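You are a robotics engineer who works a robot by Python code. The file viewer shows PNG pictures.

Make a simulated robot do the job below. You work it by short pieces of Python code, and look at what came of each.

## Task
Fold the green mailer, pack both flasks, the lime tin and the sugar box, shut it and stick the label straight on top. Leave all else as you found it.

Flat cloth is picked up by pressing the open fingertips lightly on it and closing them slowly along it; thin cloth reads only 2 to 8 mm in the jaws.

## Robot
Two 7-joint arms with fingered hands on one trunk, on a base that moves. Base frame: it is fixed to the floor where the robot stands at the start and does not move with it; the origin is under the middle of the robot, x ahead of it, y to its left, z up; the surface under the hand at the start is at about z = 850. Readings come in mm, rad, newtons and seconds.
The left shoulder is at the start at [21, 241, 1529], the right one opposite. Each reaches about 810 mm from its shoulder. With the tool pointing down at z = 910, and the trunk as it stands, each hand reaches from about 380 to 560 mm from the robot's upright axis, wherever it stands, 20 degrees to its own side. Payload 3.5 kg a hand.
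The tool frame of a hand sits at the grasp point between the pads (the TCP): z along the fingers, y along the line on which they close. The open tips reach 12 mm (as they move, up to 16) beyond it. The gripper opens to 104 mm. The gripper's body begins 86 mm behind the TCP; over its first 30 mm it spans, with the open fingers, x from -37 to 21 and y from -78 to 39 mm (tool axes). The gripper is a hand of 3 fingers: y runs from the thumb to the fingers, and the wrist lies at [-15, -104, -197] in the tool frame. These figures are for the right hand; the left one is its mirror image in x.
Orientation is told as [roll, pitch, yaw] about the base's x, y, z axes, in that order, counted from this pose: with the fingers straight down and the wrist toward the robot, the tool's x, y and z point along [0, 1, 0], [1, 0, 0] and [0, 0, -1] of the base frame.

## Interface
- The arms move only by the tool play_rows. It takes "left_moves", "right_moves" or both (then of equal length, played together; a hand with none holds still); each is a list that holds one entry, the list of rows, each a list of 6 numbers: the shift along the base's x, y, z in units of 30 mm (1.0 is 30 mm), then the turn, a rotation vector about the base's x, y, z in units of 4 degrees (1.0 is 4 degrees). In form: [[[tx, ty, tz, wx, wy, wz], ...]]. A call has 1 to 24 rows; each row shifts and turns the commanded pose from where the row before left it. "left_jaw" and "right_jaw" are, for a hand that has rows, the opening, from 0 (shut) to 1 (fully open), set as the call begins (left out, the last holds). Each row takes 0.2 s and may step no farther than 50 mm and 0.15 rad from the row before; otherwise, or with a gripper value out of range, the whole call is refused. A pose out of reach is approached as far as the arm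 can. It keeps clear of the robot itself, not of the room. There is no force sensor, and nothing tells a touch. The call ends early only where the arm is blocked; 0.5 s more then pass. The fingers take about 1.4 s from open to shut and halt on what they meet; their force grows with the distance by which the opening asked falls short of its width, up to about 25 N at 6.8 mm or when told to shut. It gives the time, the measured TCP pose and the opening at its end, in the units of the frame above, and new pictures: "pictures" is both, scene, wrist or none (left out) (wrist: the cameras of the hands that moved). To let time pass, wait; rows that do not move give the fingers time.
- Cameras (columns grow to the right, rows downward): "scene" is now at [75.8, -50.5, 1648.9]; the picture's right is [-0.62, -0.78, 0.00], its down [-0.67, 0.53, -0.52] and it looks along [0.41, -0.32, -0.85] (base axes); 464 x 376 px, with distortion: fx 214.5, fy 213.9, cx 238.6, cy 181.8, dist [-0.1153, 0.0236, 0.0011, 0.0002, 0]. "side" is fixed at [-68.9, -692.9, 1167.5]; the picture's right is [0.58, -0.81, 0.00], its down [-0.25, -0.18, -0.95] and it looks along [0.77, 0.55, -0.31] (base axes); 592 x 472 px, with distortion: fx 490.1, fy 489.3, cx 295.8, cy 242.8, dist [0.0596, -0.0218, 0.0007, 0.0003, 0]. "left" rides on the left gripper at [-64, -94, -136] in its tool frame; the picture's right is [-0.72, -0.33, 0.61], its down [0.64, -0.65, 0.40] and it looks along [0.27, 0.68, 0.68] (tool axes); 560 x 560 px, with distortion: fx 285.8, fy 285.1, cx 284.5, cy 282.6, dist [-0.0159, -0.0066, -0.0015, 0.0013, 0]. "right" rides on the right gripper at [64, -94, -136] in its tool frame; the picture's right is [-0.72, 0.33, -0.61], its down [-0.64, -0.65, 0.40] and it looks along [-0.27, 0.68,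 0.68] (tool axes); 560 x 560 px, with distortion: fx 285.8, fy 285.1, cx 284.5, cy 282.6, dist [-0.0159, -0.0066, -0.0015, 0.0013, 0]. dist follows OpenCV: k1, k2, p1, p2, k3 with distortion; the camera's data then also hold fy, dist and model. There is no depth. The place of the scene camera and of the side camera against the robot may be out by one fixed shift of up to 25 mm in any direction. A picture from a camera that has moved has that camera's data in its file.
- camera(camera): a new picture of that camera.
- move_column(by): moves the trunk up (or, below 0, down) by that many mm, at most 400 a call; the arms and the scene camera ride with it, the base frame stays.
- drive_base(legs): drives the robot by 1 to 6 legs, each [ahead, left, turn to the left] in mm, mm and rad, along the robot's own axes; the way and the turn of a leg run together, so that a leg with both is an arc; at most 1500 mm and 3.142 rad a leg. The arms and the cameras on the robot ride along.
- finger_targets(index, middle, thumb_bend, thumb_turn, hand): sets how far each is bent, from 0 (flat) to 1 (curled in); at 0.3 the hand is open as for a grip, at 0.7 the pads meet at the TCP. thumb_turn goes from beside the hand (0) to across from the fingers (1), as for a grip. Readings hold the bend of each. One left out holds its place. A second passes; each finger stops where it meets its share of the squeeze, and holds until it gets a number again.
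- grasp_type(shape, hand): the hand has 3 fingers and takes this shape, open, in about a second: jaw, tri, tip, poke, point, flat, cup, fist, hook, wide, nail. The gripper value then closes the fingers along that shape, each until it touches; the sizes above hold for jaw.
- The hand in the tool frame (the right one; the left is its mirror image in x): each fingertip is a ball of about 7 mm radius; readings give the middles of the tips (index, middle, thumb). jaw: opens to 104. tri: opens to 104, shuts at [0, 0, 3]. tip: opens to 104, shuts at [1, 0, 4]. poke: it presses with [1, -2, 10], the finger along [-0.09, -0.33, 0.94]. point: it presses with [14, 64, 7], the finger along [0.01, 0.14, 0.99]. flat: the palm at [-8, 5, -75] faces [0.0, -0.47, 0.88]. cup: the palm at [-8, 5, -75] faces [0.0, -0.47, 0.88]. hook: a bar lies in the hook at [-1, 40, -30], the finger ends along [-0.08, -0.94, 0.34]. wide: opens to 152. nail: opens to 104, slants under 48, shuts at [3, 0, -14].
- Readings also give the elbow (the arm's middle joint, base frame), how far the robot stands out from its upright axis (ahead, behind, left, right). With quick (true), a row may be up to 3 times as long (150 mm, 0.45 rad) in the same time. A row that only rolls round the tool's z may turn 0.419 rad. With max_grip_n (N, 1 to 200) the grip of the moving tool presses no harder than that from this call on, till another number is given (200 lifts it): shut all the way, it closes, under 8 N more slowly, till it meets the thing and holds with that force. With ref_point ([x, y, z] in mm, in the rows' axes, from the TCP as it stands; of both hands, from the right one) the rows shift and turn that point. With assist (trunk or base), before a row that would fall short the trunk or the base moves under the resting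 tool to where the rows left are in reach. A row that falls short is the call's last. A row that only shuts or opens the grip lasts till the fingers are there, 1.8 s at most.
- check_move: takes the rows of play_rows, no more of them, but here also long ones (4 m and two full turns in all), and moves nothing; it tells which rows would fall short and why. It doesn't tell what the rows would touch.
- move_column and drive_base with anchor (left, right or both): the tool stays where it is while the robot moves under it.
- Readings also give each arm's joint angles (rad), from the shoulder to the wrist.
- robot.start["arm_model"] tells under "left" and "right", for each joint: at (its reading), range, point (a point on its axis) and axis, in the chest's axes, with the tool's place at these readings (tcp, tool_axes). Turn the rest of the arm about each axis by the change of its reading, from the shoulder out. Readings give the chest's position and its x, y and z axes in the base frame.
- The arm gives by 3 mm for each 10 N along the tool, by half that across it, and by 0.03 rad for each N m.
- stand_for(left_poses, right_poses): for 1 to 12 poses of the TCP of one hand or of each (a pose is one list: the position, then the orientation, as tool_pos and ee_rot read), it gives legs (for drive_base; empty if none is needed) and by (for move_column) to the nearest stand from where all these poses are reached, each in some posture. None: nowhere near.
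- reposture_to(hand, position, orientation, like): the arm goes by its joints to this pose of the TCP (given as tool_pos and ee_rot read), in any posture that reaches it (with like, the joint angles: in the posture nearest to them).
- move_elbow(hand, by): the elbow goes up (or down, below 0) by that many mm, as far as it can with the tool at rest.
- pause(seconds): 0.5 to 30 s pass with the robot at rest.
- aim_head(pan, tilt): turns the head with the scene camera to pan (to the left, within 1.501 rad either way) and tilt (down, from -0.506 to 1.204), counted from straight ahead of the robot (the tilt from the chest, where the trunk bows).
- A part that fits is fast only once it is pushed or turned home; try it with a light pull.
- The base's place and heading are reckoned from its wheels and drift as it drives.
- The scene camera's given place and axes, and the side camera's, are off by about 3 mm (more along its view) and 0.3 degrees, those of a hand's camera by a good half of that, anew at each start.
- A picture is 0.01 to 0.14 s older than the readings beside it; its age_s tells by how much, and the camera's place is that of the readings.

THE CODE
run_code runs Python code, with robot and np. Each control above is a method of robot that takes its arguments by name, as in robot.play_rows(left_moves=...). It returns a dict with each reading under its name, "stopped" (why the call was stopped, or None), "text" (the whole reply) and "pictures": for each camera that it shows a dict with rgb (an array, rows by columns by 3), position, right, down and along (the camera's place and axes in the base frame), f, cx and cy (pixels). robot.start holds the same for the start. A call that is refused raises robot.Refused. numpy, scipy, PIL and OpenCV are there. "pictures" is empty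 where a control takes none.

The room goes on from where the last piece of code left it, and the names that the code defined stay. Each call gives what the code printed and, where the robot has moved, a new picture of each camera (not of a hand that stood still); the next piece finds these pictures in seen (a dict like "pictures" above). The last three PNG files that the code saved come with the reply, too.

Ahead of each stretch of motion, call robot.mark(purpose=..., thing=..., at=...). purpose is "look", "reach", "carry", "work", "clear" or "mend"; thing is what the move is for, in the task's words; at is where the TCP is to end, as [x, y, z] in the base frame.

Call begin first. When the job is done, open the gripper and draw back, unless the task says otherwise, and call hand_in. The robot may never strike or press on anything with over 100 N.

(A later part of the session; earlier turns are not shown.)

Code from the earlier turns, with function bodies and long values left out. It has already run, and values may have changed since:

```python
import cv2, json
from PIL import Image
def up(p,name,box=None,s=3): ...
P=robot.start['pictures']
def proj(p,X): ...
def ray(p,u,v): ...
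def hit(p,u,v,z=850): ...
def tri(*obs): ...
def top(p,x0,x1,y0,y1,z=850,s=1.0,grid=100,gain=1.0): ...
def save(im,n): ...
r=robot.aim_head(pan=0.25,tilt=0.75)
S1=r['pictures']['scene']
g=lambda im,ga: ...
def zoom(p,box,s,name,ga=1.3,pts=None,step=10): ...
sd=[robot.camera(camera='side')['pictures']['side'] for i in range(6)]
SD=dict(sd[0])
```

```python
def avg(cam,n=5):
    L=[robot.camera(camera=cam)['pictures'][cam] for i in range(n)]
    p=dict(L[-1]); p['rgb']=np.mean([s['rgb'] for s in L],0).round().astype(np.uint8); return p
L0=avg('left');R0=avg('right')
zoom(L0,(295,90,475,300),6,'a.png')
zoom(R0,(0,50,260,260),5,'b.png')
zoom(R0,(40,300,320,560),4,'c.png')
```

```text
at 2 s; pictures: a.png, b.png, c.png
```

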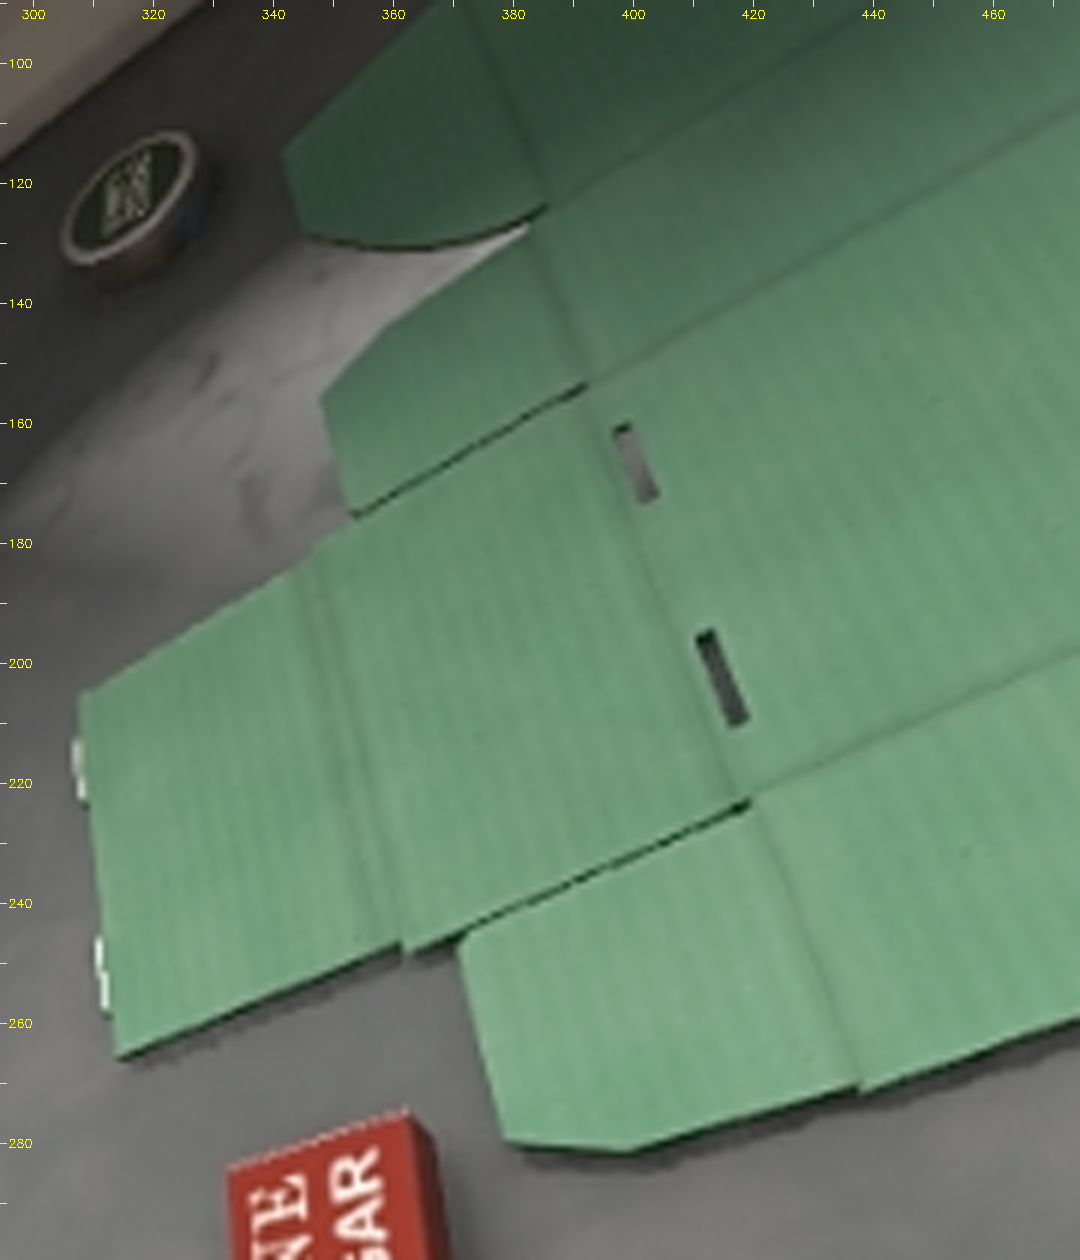

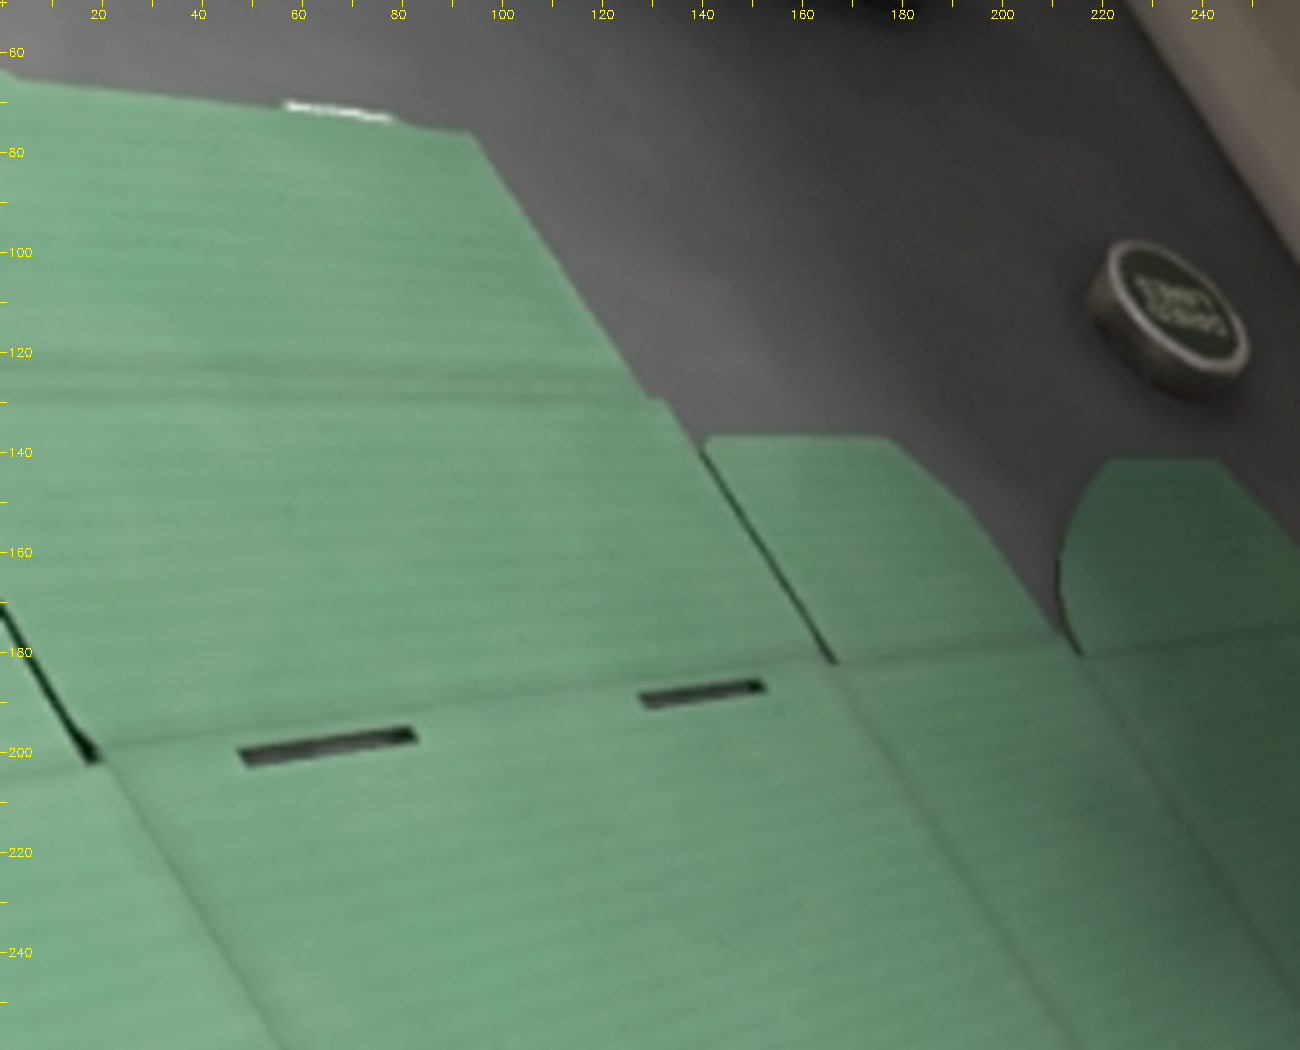

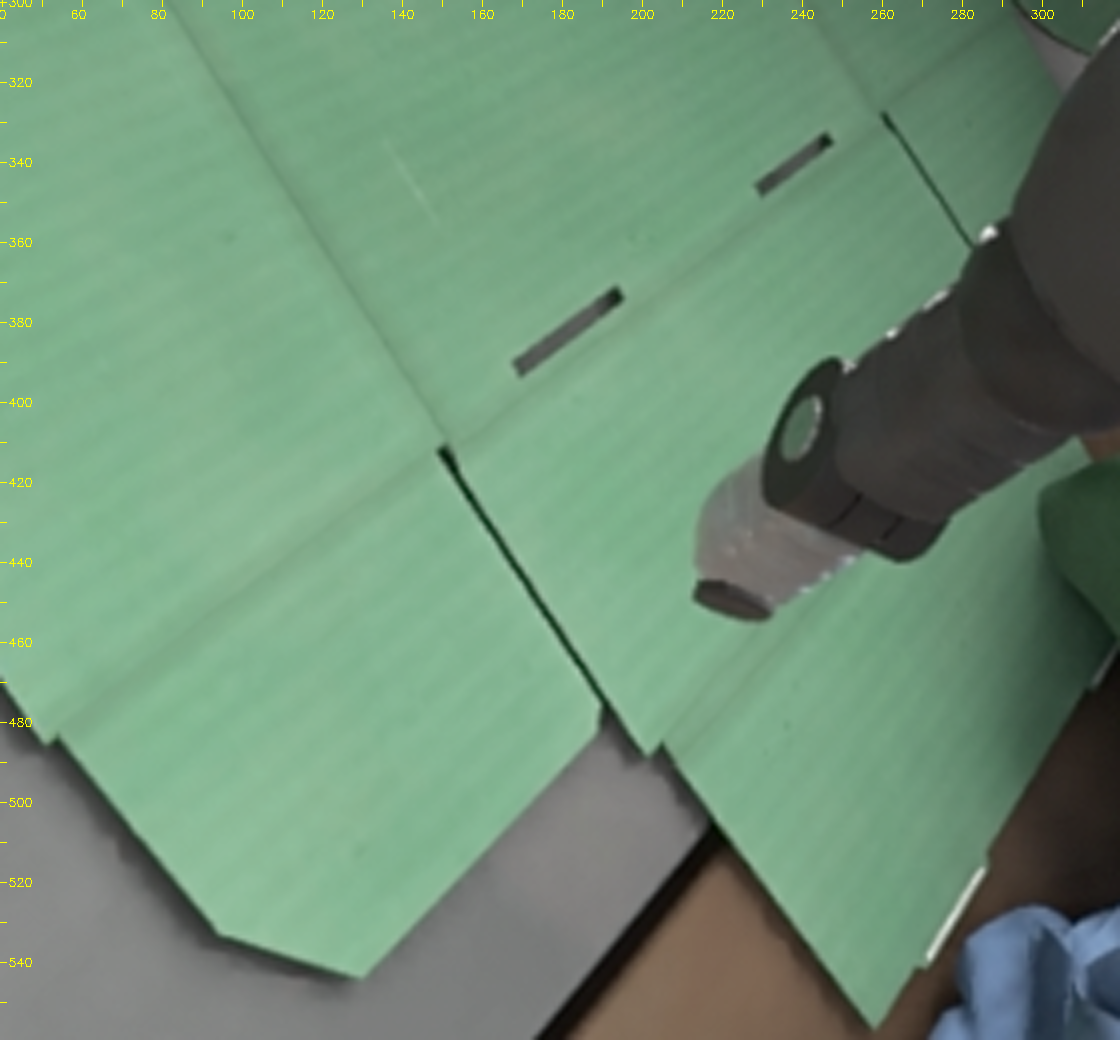

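```python
def zz(box,s): return lambda x,y:(box[0]+x/s-.5,box[1]+y/s-.5)
l=zz((295,90),6); r1=zz((0,50),5); r2=zz((40,300),4); s1=zz((150,230),6); s2=zz((320,215),5)
feat={
'slotLF':dict(L=l(722,678),R=r1(328,747),S=s1(540,364)),
'slotLB':dict(L=l(635,463),R=r1(702,694),S=s1(800,302)),
'cornerLF':dict(L=l(748,803),R=r1(93,760),S=s1(400,388)),
'cornerLB':dict(L=l(586,385),R=r1(833,662),S=s1(908,270)),
'lidLB':dict(L=l(547,207),R=r1(1080,655),S=s2(104,261)),
'innerLB':dict(L=l(79,697),R=r1(471,133),S=s1(612,115)),
'outerLB':dict(L=l(315,548),R=r1(663,400),S=s1(760,186)),
'earLBtip':dict(L=l(321,397),R=r1(888,438),S=s1(950,160)),
'wingL1':dict(L=l(303,236),R=r1(1107,461)),
'wingL2':dict(L=l(281,153),R=r1(1217,460),S=s2(230,154)),
'tin':dict(L=l(129,198),R=r1(1178,308),S=s2(172,84)),
'slotRF':dict(R=r2(568,332),S=s1(1008,724)),
'slotRB':dict(R=r2(793,165),S=s2(242,594)),
'cornerRF':dict(R=r2(443,450),S=s1(869,790)),
'cornerRB':dict(R=r2(884,115),S=s2(362,566)),
'frontR':dict(R=r2(47,745),S=s1(500,916)),
'earRF1':dict(R=r2(218,934),S=s1(640,1033)),
'earRF2':dict(R=r2(361,978),S=s1(782,1090)),
'outerRF':dict(R=r2(648,757),S=s1(1125,1013)),
'innerLF':dict(L=l(117,1057),S=s1(203,198)),
'frontL':dict(L=l(862,1091),S=s1(104,466)),
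'earLF1':dict(L=l(630,1150),S=s1(61,392)),
'earLF2':dict(L=l(504,1139),S=s1(82,350)),
}
C={'L':L0,'R':R0,'S':SD}
for k,f in feat.items():
    o=''
    if 'L' in f and 'R' in f:
        X,e=tri((L0,*f['L']),(R0,*f['R'])); o+=f' LR {X.round(1)} {e}'
    if 'S' in f:
        X,e=tri(*[(C[c],*f[c]) for c in f]); o+=f' all {X.round(1)} {e}'
    print(k,o)
    print('      ',{c:hit(C[c],*f[c],853)[:2].round(1).tolist() for c in f})
```

```text
slotLF  LR [ 473.5 -216.9  852.6] [1.3, 1.3] all [ 464.5 -214.1  858.7] [4.2, 7.4, 10.0]
       {'L': [474.8, -216.7], 'R': [471.8, -217.8], 'S': [462.9, -202.4]}
slotLB  LR [ 548.1 -246.9  853.1] [1.4, 1.4] all [ 536.6 -243.8  860. ] [4.2, 7.3, 9.3]
       {'L': [550.3, -247.0], 'R': [546.4, -247.5], 'S': [537.1, -232.7]}
cornerLF  LR [ 441.  -198.9  852. ] [1.2, 1.2] all [ 432.4 -196.1  858.3] [4.2, 7.9, 10.7]
       {'L': [441.7, -198.5], 'R': [439.3, -200.0], 'S': [430.3, -183.2]}
cornerLB  LR [ 585.6 -257.4  852.6] [1.1, 1.1] all [ 572.5 -254.3  860.3] [3.8, 7.2, 8.8]
       {'L': [586.8, -257.4], 'R': [583.7, -258.0], 'S': [574.3, -243.5]}
lidLB  LR [ 656.9 -294.8  853. ] [1.3, 1.3] all [ 640.3 -290.6  861.9] [4.2, 7.0, 8.0]
       {'L': [659.2, -295.1], 'R': [654.8, -295.1], 'S': [646.2, -279.4]}
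innerLB  LR [641.1 -99.1 853.7] [1.4, 1.4] all [627.1 -99.5 860.5] [4.2, 7.7, 9.8]
       {'L': [644.3, -98.9], 'R': [639.9, -99.6], 'S': [630.2, -84.5]}
outerLB  LR [ 616.8 -179.9  851.6] [1.0, 1.0] all [ 602.5 -178.7  859.7] [3.5, 7.7, 9.0]
       {'L': [616.6, -179.6], 'R': [613.8, -181.3], 'S': [604.8, -166.2]}
earLBtip  LR [ 669.  -214.8  852.5] [0.9, 0.9] all [ 653.1 -213.   860.9] [3.5, 7.2, 8.0]
       {'L': [669.9, -214.8], 'R': [667.0, -215.4], 'S': [658.7, -200.5]}
wingL1  LR [ 742.5 -252.8  852.3] [1.6, 1.6]
       {'L': [744.5, -252.9], 'R': [738.6, -253.6]}
wingL2  LR [ 792.9 -273.   852.1] [1.3, 1.3] all [ 771.4 -269.8  861.6] [4.1, 6.6, 6.8]
       {'L': [794.0, -273.0], 'R': [788.8, -273.6], 'S': [780.9, -258.7]}
tin  LR [ 822.1 -227.4  867.2] [1.4, 1.4] all [ 801.6 -225.8  875.3] [4.0, 6.2, 6.4]
       {'L': [853.2, -232.5], 'R': [845.9, -221.6], 'S': [853.7, -191.4]}
slotRF  all [ 382.8 -411.2  858.5] [7.9, 7.9]
       {'R': [390.8, -418.2], 'S': [381.4, -403.7]}
slotRB  all [ 454.8 -440.6  859.9] [6.9, 6.9]
       {'R': [465.1, -448.1], 'S': [455.8, -434.1]}
cornerRF  all [ 348.2 -402.   856.7] [8.3, 8.3]
       {'R': [355.0, -408.8], 'S': [344.5, -395.0]}
cornerRB  all [ 487.6 -458.7  860. ] [6.8, 6.8]
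       {'R': [499.3, -466.7], 'S': [488.6, -452.9]}
frontR  all [ 276.3 -372.4  854.3] [9.3, 9.3]
       {'R': [282.8, -379.1], 'S': [270.8, -364.7]}
earRF1  all [ 263.9 -415.9  855.7] [9.2, 9.2]
       {'R': [270.1, -423.3], 'S': [259.2, -407.9]}
earRF2  all [ 266.9 -443.6  855.2] [8.9, 8.9]
       {'R': [272.8, -451.0], 'S': [261.3, -437.0]}
outerRF  all [ 318.5 -477.8  855.5] [8.2, 8.2]
       {'R': [324.5, -485.6], 'S': [312.6, -472.8]}
innerLF  all [494.9 -45.8 861.7] [7.0, 7.0]
       {'L': [512.4, -45.2], 'S': [497.8, -34.3]}
frontL  all [ 356.7 -165.2  859.7] [7.3, 7.3]
       {'L': [368.0, -169.2], 'S': [355.2, -157.1]}
earLF1  all [ 376.7 -125.6  861.7] [7.4, 7.4]
       {'L': [390.0, -128.5], 'S': [378.1, -113.6]}
earLF2  all [ 398.3 -107.7  861.4] [7.4, 7.4]
       {'L': [412.3, -109.9], 'S': [399.3, -96.4]}
at 2 s; pictures: none, as the robot has not moved
```

```python
from scipy.spatial.transform import Rotation as Rot
from scipy.optimize import least_squares
def adj(p,x):
    q=dict(p);Rm=Rot.from_rotvec(x[3:6]).as_matrix()
    q['position']=np.array(p['position'])+x[:3]
    for k in('right','down','along'):q[k]=Rm@np.array(p[k])
    return q
XX=[];UV=[]
for k,f in feat.items():
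    if 'S' not in f: continue
    if 'L' in f and 'R' in f: X,_=tri((L0,*f['L']),(R0,*f['R']))
    elif k in('slotRF','slotRB','cornerRF','cornerRB'): X=hit(R0,*f['R'],852.5)+[1.3,.4,0]
    else: continue
    XX.append(X);UV.append(f['S'])
XX=np.array(XX);UV=np.array(UV)
res=least_squares(lambda x:np.r_[(proj(adj(SD,x),XX)-UV).ravel(),x[3:]/0.005*0.5,x[:3]/20*.5],np.zeros(6))
side_adj=res.x;print(side_adj.round(4),np.abs(res.fun[:-6]).max())
SDc=adj(SD,side_adj)
C['S']=SDc
TH=np.radians(-22.0)
O=np.array([470.5,-333.2,0])
def Rz(a): return Rot.from_euler('z',a).as_matrix()
RT=Rz(TH)
def B(p): return O+np.array(p,float)@RT.T   # table frame -> base
def T(p): return (np.array(p,float)-O)@RT
for k,f in feat.items():
    if len(f)>1:
        X,e=tri(*[(C[c],*f[c]) for c in f]); print(k,T(X).round(1),e, {c:T(hit(C[c],*f[c],852.5))[:2].round(1).tolist() for c in f})
def topT(p,x0,x1,y0,y1,z=852.5,s=1.0,grid=50,gain=1.3):
    xs=np.arange(x1,x0,-1/s);ys=np.arange(y1,y0,-1/s)
    X_,Y_=np.meshgrid(xs,ys,indexing='ij')
    uv=proj(p,B(np.stack([X_.ravel(),Y_.ravel(),np.full(X_.size,z)],-1))).reshape(X_.shape+(2,)).astype(np.float32)
    im=g(cv2.remap(p['rgb'],uv[...,0],uv[...,1],cv2.INTER_CUBIC),gain).copy()
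    if grid:
        for x in np.arange(np.ceil(x0/grid)*grid,x1,grid):
            r=int((x1-x)*s);cv2.putText(im,str(int(x)),(2,r+4),0,0.4,(255,255,0),1)
            for y in np.arange(np.ceil(y0/grid)*grid,y1,grid):
                c=int((y1-y)*s);cv2.drawMarker(im,(c,r),(255,255,0),cv2.MARKER_CROSS,7,1)
        for y in np.arange(np.ceil(y0/grid)*grid,y1,grid):
            c=int((y1-y)*s);cv2.putText(im,str(int(y)),(c-12,12),0,0.4,(255,255,0),1)
    return im
save(topT(L0,-260,440,-200,500,s=2),'a.png')
save(topT(R0,-260,440,-400,300,s=2),'b.png')
save(topT(SDc,-260,440,-400,1100,s=1),'c.png')
```

```text
[ 1.16864e+01 -1.30173e+01 -1.27970e+00 -1.20000e-03 -1.40000e-03
 -1.00000e-04] 0.5591999296356391
slotLF [-40.6 109.  852.5] [1.2, 1.4, 0.2] {'L': [-39.2, 109.7], 'R': [-41.8, 107.8], 'S': [-40.4, 109.1]}
slotLB [ 39.9 109.2 852.7] [1.5, 1.3, 0.2] {'L': [42.2, 109.9], 'R': [38.6, 108.2], 'S': [39.8, 109.1]}
cornerLF [-78.1 113.3 852.8] [1.1, 1.3, 0.3] {'L': [-76.8, 114.2], 'R': [-78.7, 112.1], 'S': [-77.8, 114.6]}
cornerLB [ 78.4 113.4 852.5] [1.1, 1.1, 0.1] {'L': [80.1, 113.9], 'R': [77.2, 112.4], 'S': [78.3, 113.2]}
lidLB [157.6 105.4 853.5] [1.4, 1.3, 0.4] {'L': [161.4, 106.0], 'R': [157.2, 104.7], 'S': [158.6, 107.2]}
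innerLB [ 71.  281.4 852.9] [1.7, 1.1, 0.6] {'L': [74.0, 282.7], 'R': [69.9, 280.6], 'S': [70.5, 281.0]}
outerLB [ 78.  196.8 852. ] [0.9, 1.1, 0.2] {'L': [78.5, 197.3], 'R': [76.4, 195.0], 'S': [77.6, 196.1]}
earLBtip [140.  184.2 852.5] [0.8, 1.0, 0.3] {'L': [141.2, 184.7], 'R': [138.6, 183.3], 'S': [140.6, 184.7]}
wingL1 [222.1 176.5 852.3] [1.6, 1.6] {'L': [224.8, 177.2], 'R': [219.4, 174.7]}
wingL2 [275.5 176.4 852.7] [1.3, 1.4, 0.1] {'L': [278.3, 177.1], 'R': [273.5, 174.9], 'S': [276.0, 177.1]}
tin [287.8 230.3 866.6] [1.4, 1.6, 0.3] {'L': [318.0, 237.0], 'R': [307.1, 244.6], 'S': [318.3, 266.8]}
slotRF [ -41.9 -108.8  853.5] [0.4, 0.4] {'R': [-41.9, -108.7], 'S': [-40.5, -107.4]}
slotRB [  38.4 -108.7  853.2] [0.5, 0.5] {'R': [38.4, -108.6], 'S': [40.0, -107.5]}
cornerRF [ -78.4 -113.5  852.7] [0.3, 0.3] {'R': [-78.6, -113.4], 'S': [-77.9, -113.3]}
cornerRB [  76.9 -113.1  852.8] [0.0, 0.0] {'R': [77.2, -113.1], 'S': [77.5, -112.5]}
frontR [-157.1 -112.9  852.4] [0.3, 0.3] {'R': [-156.9, -113.0], 'S': [-157.4, -112.9]}
earRF1 [-152.3 -158.4  853.5] [0.3, 0.3] {'R': [-152.1, -158.7], 'S': [-152.0, -157.1]}
earRF2 [-139.2 -183.4  852.6] [0.1, 0.1] {'R': [-139.1, -183.5], 'S': [-139.2, -183.3]}
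outerRF [ -77.9 -196.5  851.9] [0.1, 0.1] {'R': [-78.1, -196.2], 'S': [-78.3, -197.1]}
innerLF [-68.1 283.9 850.5] [0.8, 0.8] {'L': [-68.7, 283.0], 'S': [-71.0, 277.4]}
frontL [-155.8  113.8  851. ] [0.3, 0.3] {'L': [-156.2, 113.7], 'S': [-157.1, 110.4]}
earLF1 [-151.6  159.7  852.5] [0.5, 0.5] {'L': [-151.0, 159.7], 'S': [-152.1, 159.2]}
earLF2 [-137.6  185.5  851.7] [0.7, 0.7] {'L': [-137.3, 185.3], 'S': [-138.9, 183.0]}
at 2 s; pictures: a.png, b.png, c.png
```

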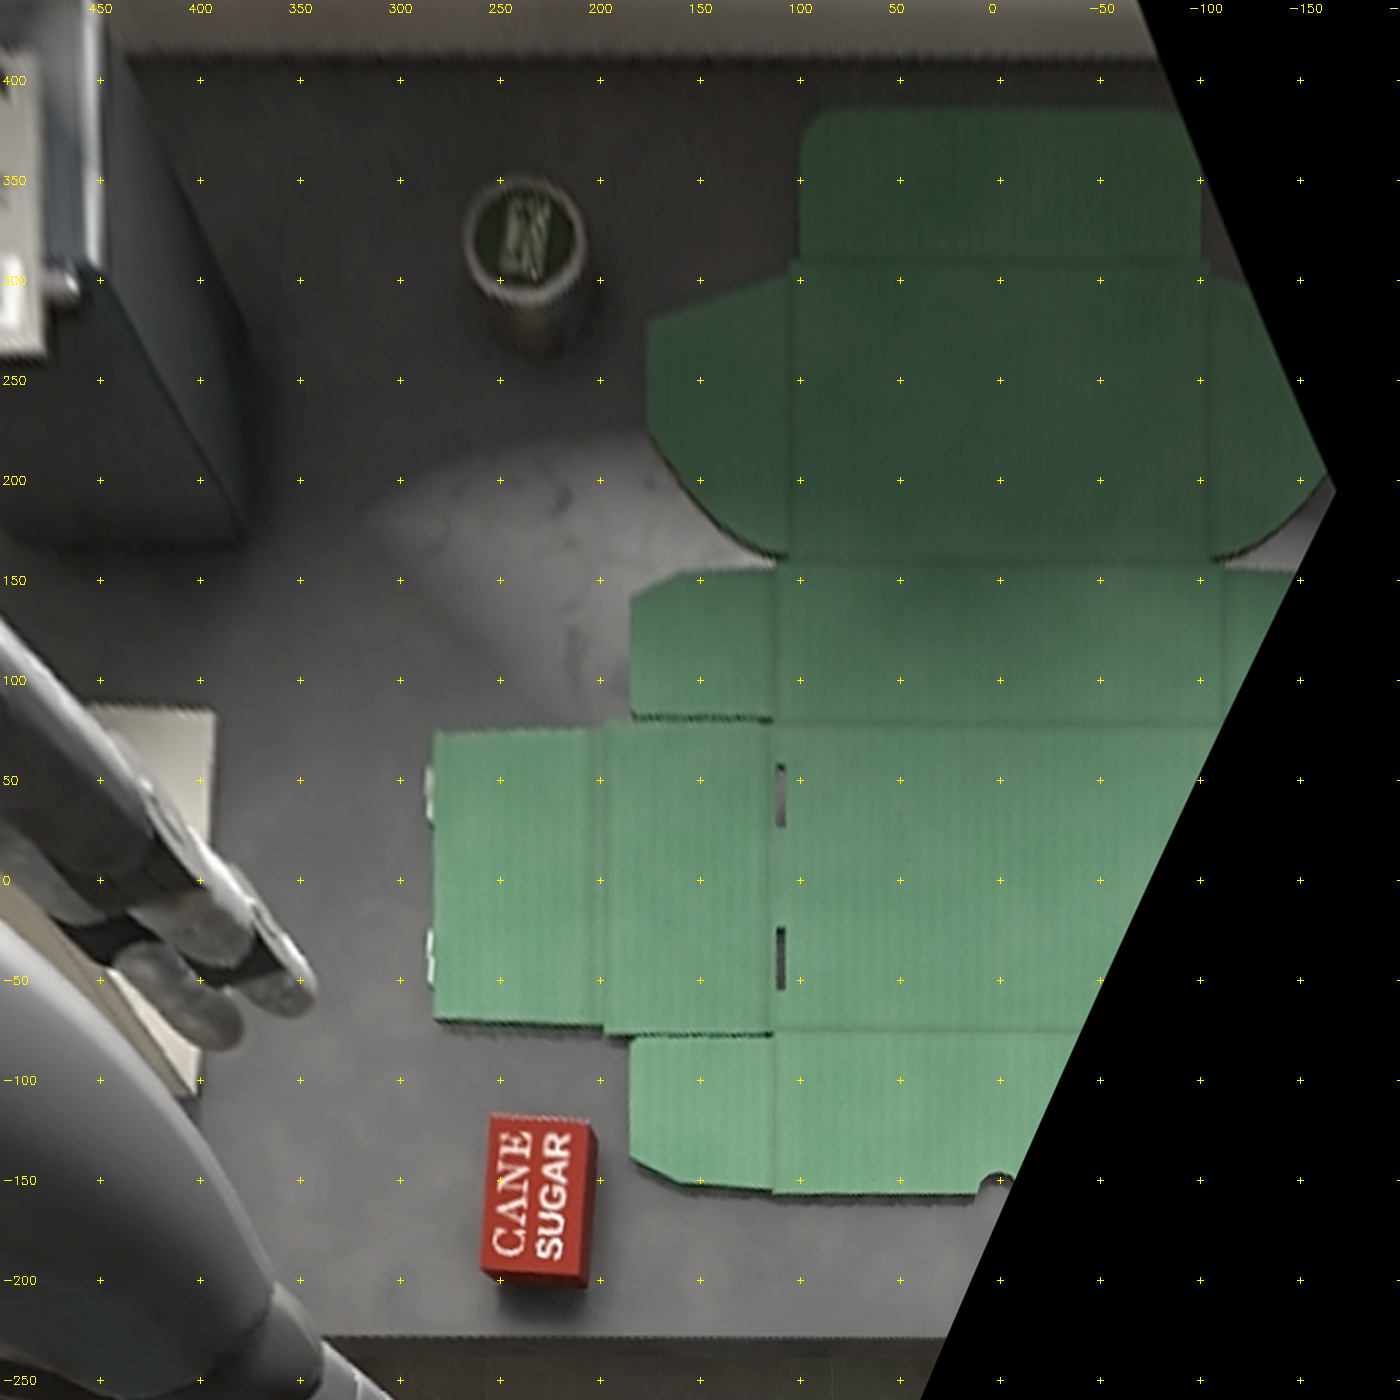

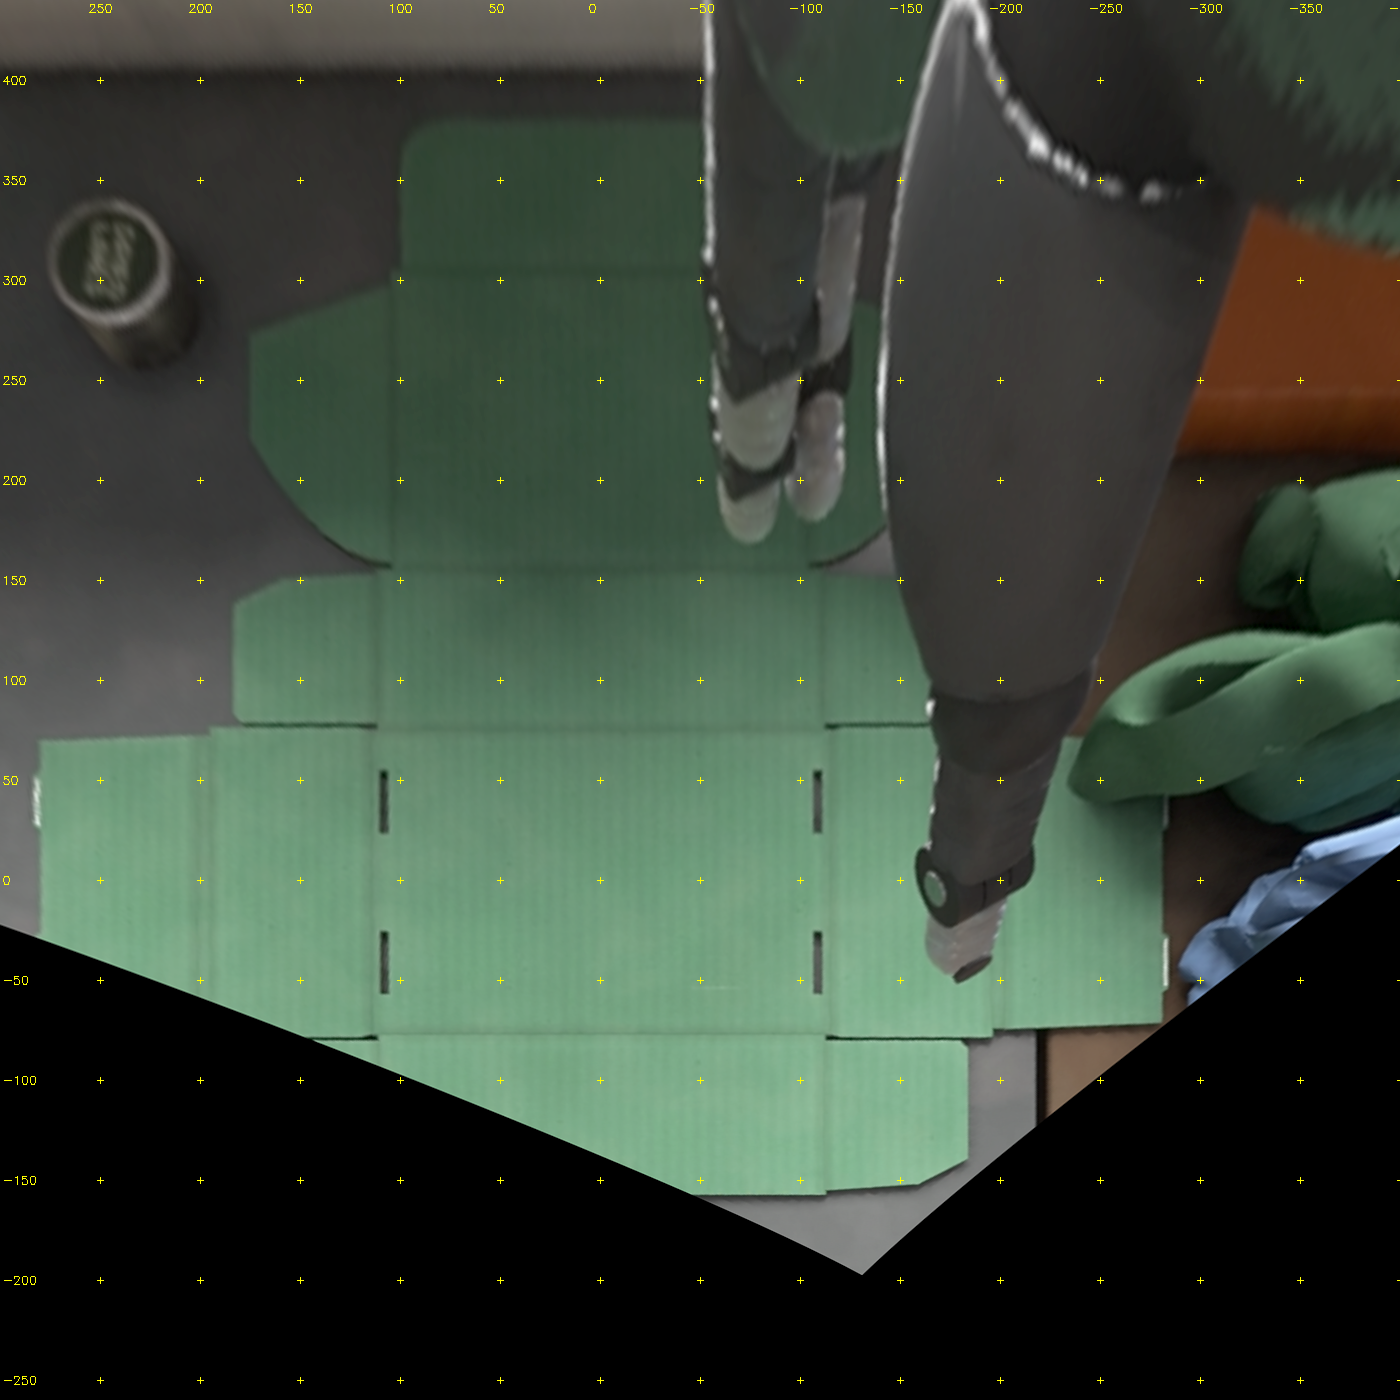

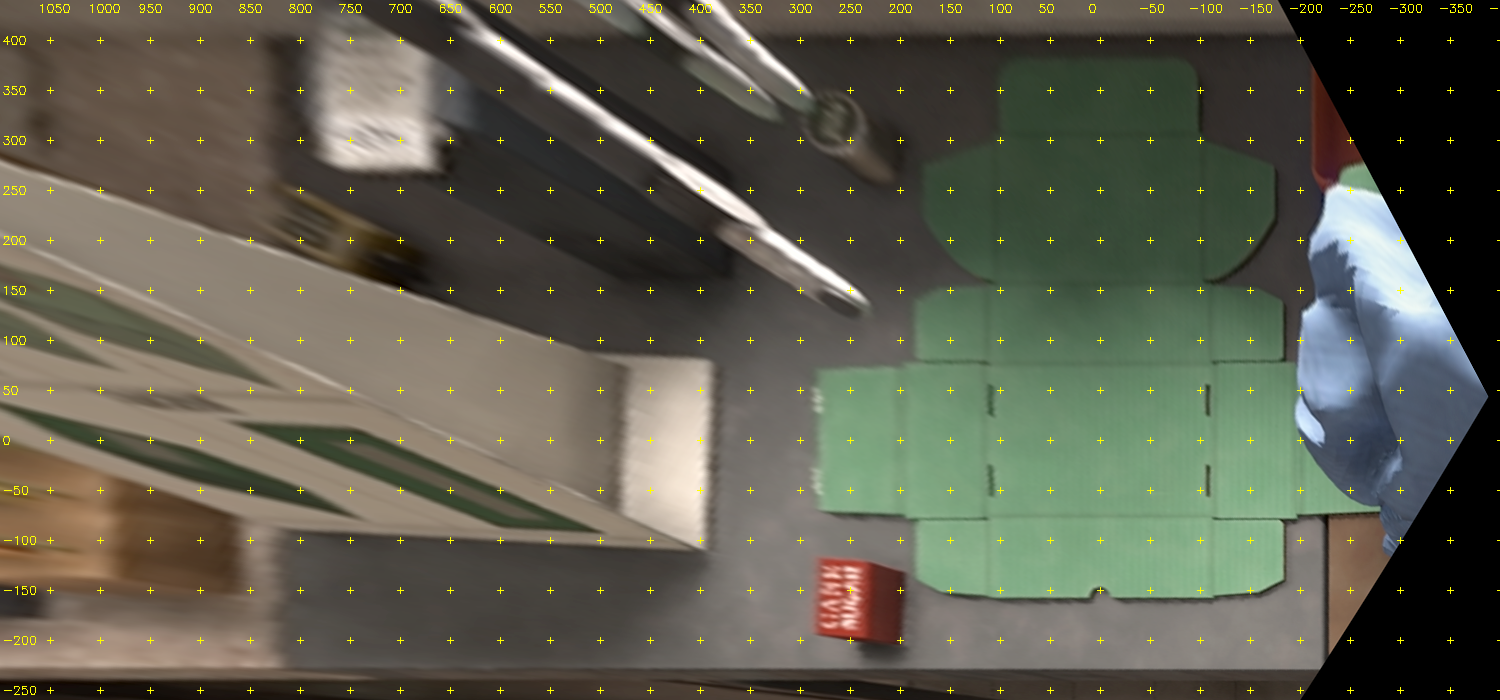

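```python
R0m=np.array([[0,1,0],[1,0,0],[0,0,-1.]]).T
def rpy2R(e): return Rot.from_euler('xyz',e).as_matrix()@R0m
def R2rpy(Rm): return Rot.from_matrix(Rm@R0m.T).as_euler('xyz')
AM=robot.start['arm_model']
def fk(side,q,full=False):
    m=AM[side];Rm=np.eye(3);t=np.zeros(3);pts=[];axs=[]
    for i in range(7):
        a=np.array(m['axis'][i]);a=a/np.linalg.norm(a);p=np.array(m['point'][i])
        pts.append(Rm@p+t);axs.append(Rm@a)
        Ri=Rot.from_rotvec(a*(q[i]-m['at'][i])).as_matrix()
        t=Rm@(p-Ri@p)+t;Rm=Rm@Ri
    out=(Rm@np.array(m['tcp'])+t,Rm@np.array(m['tool_axes']).T)
    return out+(np.array(pts),np.array(axs)) if full else out
def pose(u,v,z,yaw=0,pitch=0,roll=0):
    Rm=RT@Rz(np.radians(yaw))@Rot.from_euler('y',pitch,degrees=True).as_matrix()@Rot.from_euler('x',roll,degrees=True).as_matrix()@R0m
    return B([u,v,z]),Rm
def pl(p): return [*map(float,p[0]),*map(float,R2rpy(p[1]))]
Ls=[pose(0,60,862,-70),pose(120,190,862,-70),pose(-120,190,880,0),pose(0,290,862,-90),pose(60,100,980,-60)]
Rs=[pose(0,-60,862,70),pose(120,-190,862,70),pose(-160,0,862,0),pose(0,-250,900,90),pose(60,-100,980,60)]
r=robot.stand_for(left_poses=[pl(p) for p in Ls],right_poses=[pl(p) for p in Rs]);print(r['text'])
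r=robot.stand_for(left_poses=[pl(pose(250,200,862,-70))],right_poses=[pl(pose(250,-200,862,70))]);print(r['text'])
print(T([1.5,1.6,0]))
S0=P['scene']
zoom(S0,(250,90,400,240),8,'a.png',1.5)
zoom(R0,(260,340,560,560),4,'b.png')
```

```text
legs: None
by: None
legs: None
by: None
[-560.26751527  134.7306622     0.        ]
at 2 s; pictures: scene, side, a.png, b.png
```

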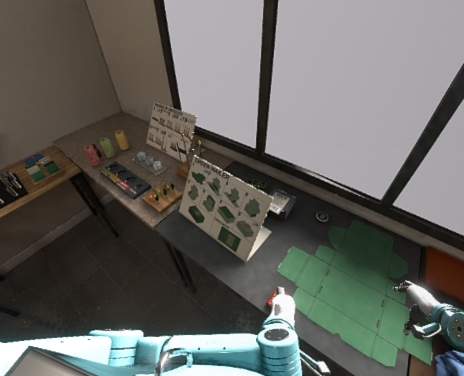

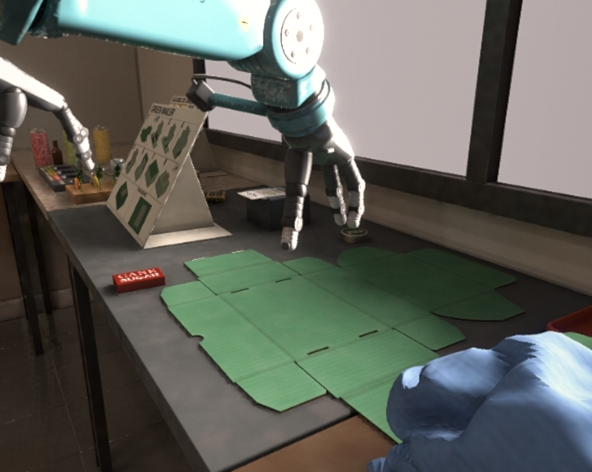

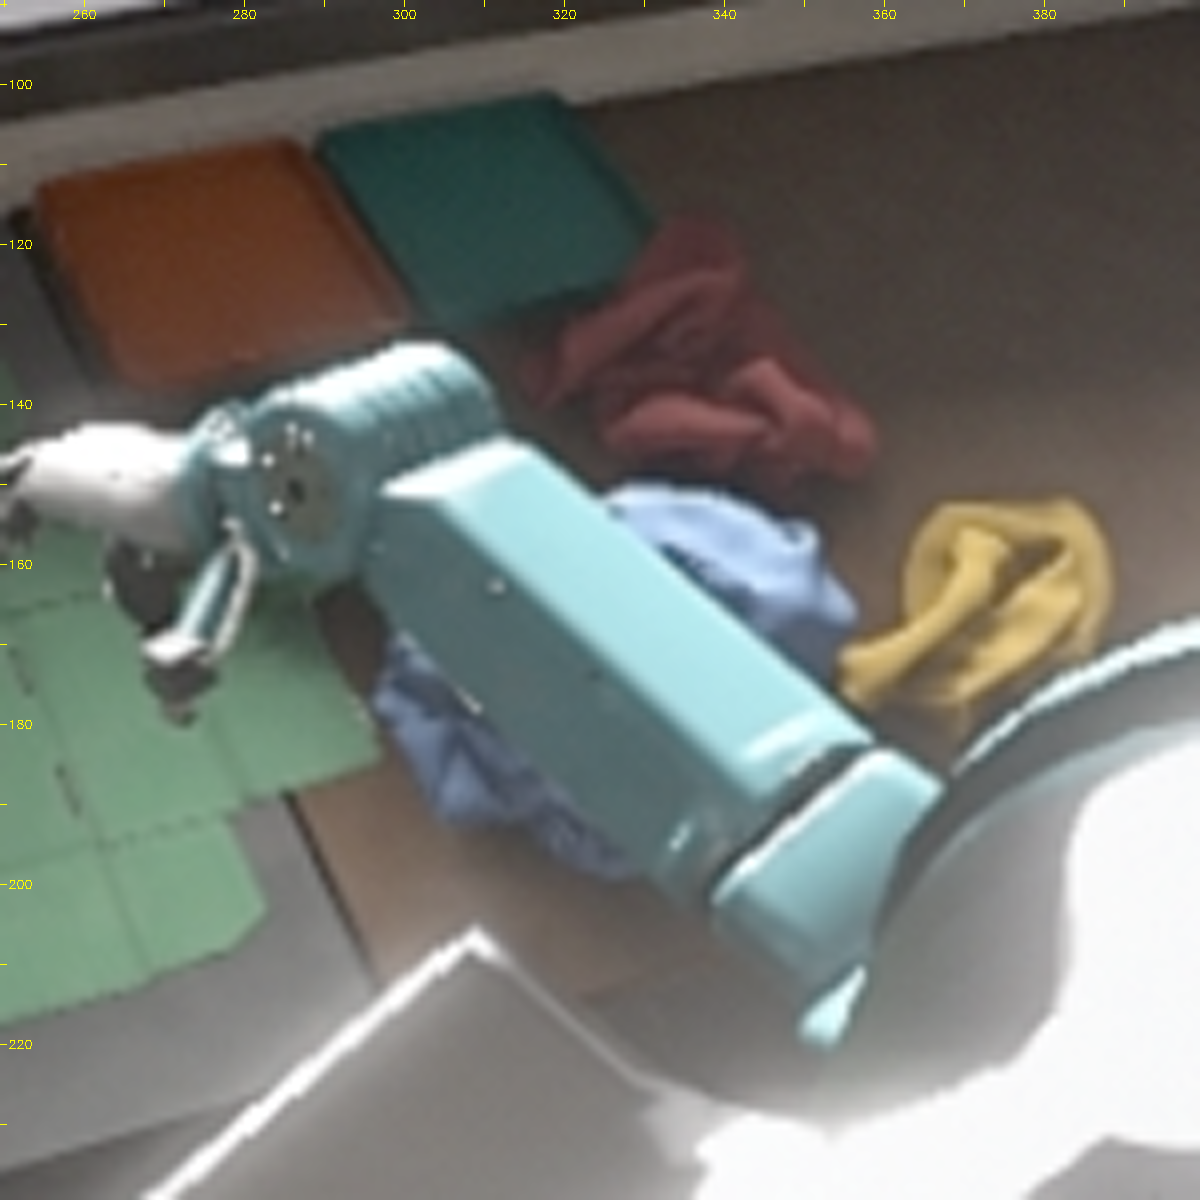

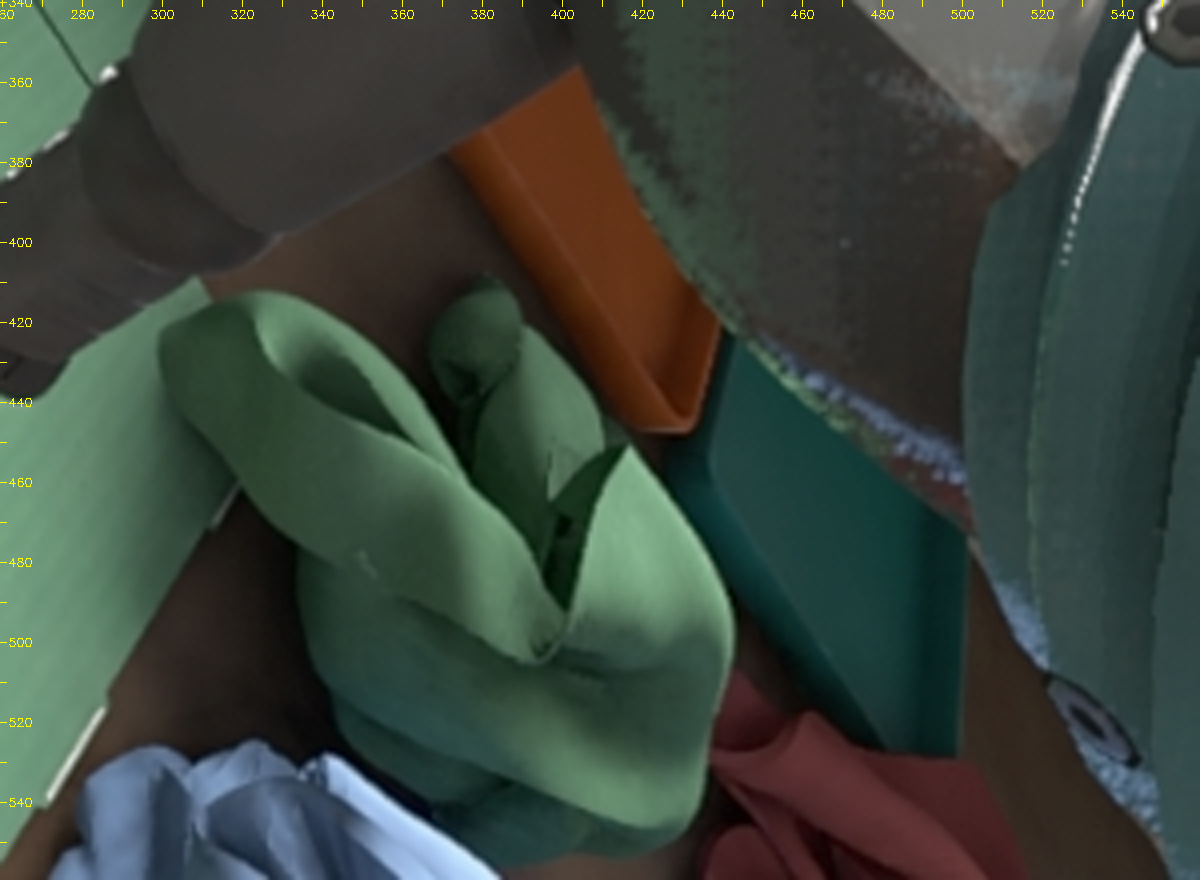

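```python
def sf(Ls=None,Rs=None):
    kw={}
    if Ls: kw['left_poses']=[pl(p) for p in Ls]
    if Rs: kw['right_poses']=[pl(p) for p in Rs]
    r=robot.stand_for(**kw)
    if r['legs'] is None: return None
    st=robot_state['robot x, y, heading'];x=np.array(st[:2],float);h=st[2]
    for a,b,c in r['legs']:
        if abs(c)<1e-6: d=np.array([a,b])
        else: d=np.array([[np.sin(c),-(1-np.cos(c))],[1-np.cos(c),np.sin(c)]])@np.array([a,b])/c
        x=x+Rz(h)[:2,:2]@d;h+=c
    return r['legs'],r['by'],T([*x,0])[:2].round(),round(np.degrees(h-TH),1)
robot_state=robot.start
for u in (0,60,120,180,240):
    print(u,'yaw60',sf([pose(u,150,862,-60)],[pose(u,-150,862,60)]))
    print(u,'yaw0',sf([pose(u,150,862,0)],[pose(u,-150,862,0)]))
```

```text
0 yaw60 ([[75.0, -75.0, 0.0]], -400.0, array([-463.,   93.]), np.float64(22.1))
0 yaw0 ([[75.0, -75.0, 0.0]], -300.0, array([-463.,   93.]), np.float64(22.1))
60 yaw60 ([[150.0, -150.0, 0.0]], -300.0, array([-365.,   52.]), np.float64(22.1))
60 yaw0 ([[75.0, -75.0, 0.0]], -400.0, array([-463.,   93.]), np.float64(22.1))
120 yaw60 ([[150.0, -150.0, 0.0], [0.0, 0.0, -0.262]], -300.0, array([-365.,   52.]), np.float64(7.0))
120 yaw0 ([[150.0, -150.0, 0.0]], -300.0, array([-365.,   52.]), np.float64(22.1))
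180 yaw60 ([[225.0, -75.0, 0.0], [0.0, 0.0, -0.262]], -300.0, array([-324.,  150.]), np.float64(7.0))
180 yaw0 ([[150.0, -150.0, 0.0], [0.0, 0.0, -0.262]], -300.0, array([-365.,   52.]), np.float64(7.0))
240 yaw60 ([[225.0, -75.0, 0.0], [0.0, 0.0, -0.262]], -300.0, array([-324.,  150.]), np.float64(7.0))
240 yaw0 ([[225.0, -75.0, 0.0], [0.0, 0.0, -0.524]], -300.0, array([-324.,  150.]), np.float64(-8.0))
at 2 s; pictures: scene, side
```

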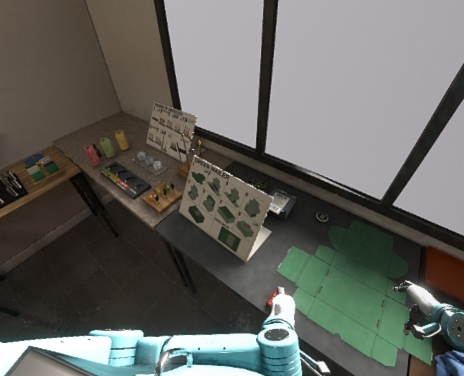

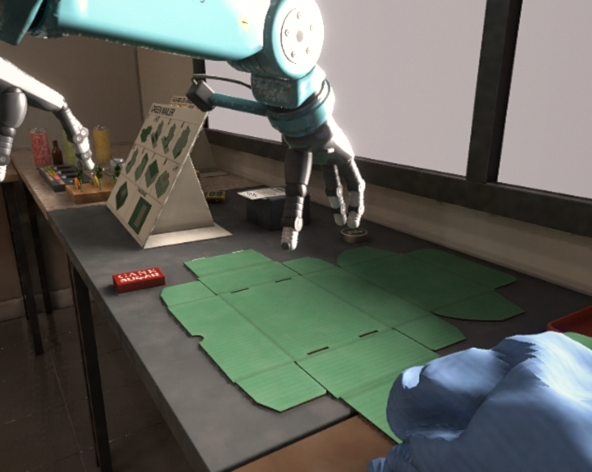

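```python
from scipy.spatial.transform import Slerp
SIDE_T=dict(position=T(SDc['position']),**{k:np.array(SDc[k])@RT for k in('right','down','along')})
def fixside(p):
    q=dict(p);q['position']=B(SIDE_T['position'])
    for k in('right','down','along'):q[k]=RT@SIDE_T[k]
    return q
st=dict(robot.start)
cmd={}
def meas(h): return np.array(st[h+'_tool_pos'],float),rpy2R(st[h+'_ee_rot'])
def sync(*hs):
    for h in hs or('left','right'): cmd[h]=meas(h)
sync()
def upd(r):
    global robot_state
    st.update({k:v for k,v in r.items() if k!='pictures'});robot_state=st
    if r.get('stopped'): print('STOPPED:',r['stopped'])
    return r
def ypr(Rm): return Rot.from_matrix(RT.T@Rm@R0m.T).as_euler('ZYX',degrees=True)
def show():
    for h in('left','right'):
        p,Rm=meas(h);tips=T(p+np.array(st[h+'_fingertips'])@Rm.T)
        print(h,'T',T(p).round(1),'ypr',ypr(Rm).round(1),'err',((p-cmd[h][0])@RT).round(1),round(np.degrees(Rot.from_matrix(Rm@cmd[h][1].T).magnitude()),1),'w',st[h+'_width'],st[h+'_shape'],st[h+'_bend'],'\n    tips',tips.round(1).tolist(),'elbow',T(st[h+'_elbow']).round(),'q',st[h+'_joint angles'])
    print('t',st['t'],'chest',T(st['chest position']).round(1),'out',st['stands out'])
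def dense(p0,wps,step,rstep):
    # cumulative cost along the way points
    W=[p0]+list(wps);c=[0]
    for a,b in zip(W,W[1:]):
        c.append(c[-1]+max(np.linalg.norm(b[0]-a[0])/step,Rot.from_matrix(b[1]@a[1].T).magnitude()/rstep,1e-6))
    return W,np.array(c)
def sample(W,c,s):
    i=min(np.searchsorted(c,s,side='right')-1,len(W)-2);f=np.clip((s-c[i])/(c[i+1]-c[i]),0,1)
    a,b=W[i],W[i+1]
    return a[0]+(b[0]-a[0])*f,Rot.from_rotvec(Rot.from_matrix(b[1]@a[1].T).as_rotvec()*f).as_matrix()@a[1]
def torows(p0,seq):
    rows=[]
    for p in seq:
        rows.append([*map(float,(p[0]-p0[0])/30),*map(float,Rot.from_matrix(p[1]@p0[1].T).as_rotvec()/np.radians(4))]);p0=p
    return rows
def plan(L=None,R=None,step=35,rstep=0.12,n=None):
    D={}
    for h,w in(('left',L),('right',R)):
        if w is not None:
            if isinstance(w,tuple): w=[w]
            D[h]=dense(cmd[h],w,step,rstep)
    N=max(1,int(np.ceil(max(c[-1] for W,c in D.values())-1e-3)))
    if n: N=max(N,n)
    return {h:[sample(W,c,c[-1]*(i+1)/N) for i in range(N)] for h,(W,c) in D.items()}
def play(S,lj=None,rj=None,**kw):
    N=len(next(iter(S.values())));k=-(-N//24);sz=-(-N//k)
    for i in range(0,N,sz):
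        a=dict(kw)
        for h,seq in S.items():
            a[h+'_moves']=[torows(cmd[h],seq[i:i+sz])]
        if i==0:
            if lj is not None:a['left_jaw']=float(lj)
            if rj is not None:a['right_jaw']=float(rj)
        r=upd(robot.play_rows(**a))
        for h,seq in S.items(): cmd[h]=seq[i:i+sz][-1]
        if r.get('stopped'):
            sync(*S.keys());return False
    return True
def go(L=None,R=None,step=35,rstep=0.12,n=None,lj=None,rj=None,**kw):
    return play(plan(L,R,step,rstep,n),lj,rj,**kw)
def chk(L=None,R=None):
    a={}
    S=plan(L,R,45,0.14)
    for h,seq in S.items():
        k=-(-len(seq)//24);sq=seq[::-1][::k][::-1]
        a[h+'_moves']=[torows(cmd[h],sq)]
    print(robot.check_move(**a)['text'])
def mark(purpose,thing,p):
    robot.mark(purpose=purpose,thing=thing,at=[float(round(x,1)) for x in (p[0] if isinstance(p,tuple) else p)])
tgt=(np.array([430,110,1160.]),Rz(np.radians(-55))@R0m)
chk(L=tgt)
mark('reach','green mailer',B([-40,130,920]))
go(L=tgt);show()
```

```text
every row is in reach
left fingertips at the last pose, as now bent (base frame): [[458.0, 59.0, 1156.0], [473.0, 68.0, 1155.0], [396.0, 158.0, 1157.0]]
left T [-202.5  397.2 1159.1] ypr [-33.2   0.2   0.2] err [ 1.1  1.4 -0.9] 0.3 w 103.7 jaw [0.3, 0.3, 0.3, 0.97] 
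    tips [[-157.3, 360.8, 1155.5], [-147.3, 374.1, 1155.2], [-252.1, 429.3, 1157.3]] elbow [-528.  596. 1364.] q [0.787, 0.714, -1.114, 1.815, 0.997, -0.955, -0.01]
right T [ -42.1 -107.3 1009. ] ypr [21.9  0.  -0.1] err [ 0.1  0.1 -0.1] 0.0 w 103.7 jaw [0.3, 0.3, 0.3, 0.97] 
    tips [[9.3, -80.0, 1006.4], [16.9, -94.5, 1004.5], [-97.2, -129.7, 1007.2]] elbow [-403. -216. 1257.] q [-0.117, 0.476, 0.124, 1.522, 0.597, -0.826, -0.182]
t 3.9 chest [-559.7  133.4 1529.3] out [491.0, 240.0, 492.0, 473.0]
at 4 s; pictures: scene, left, side
```

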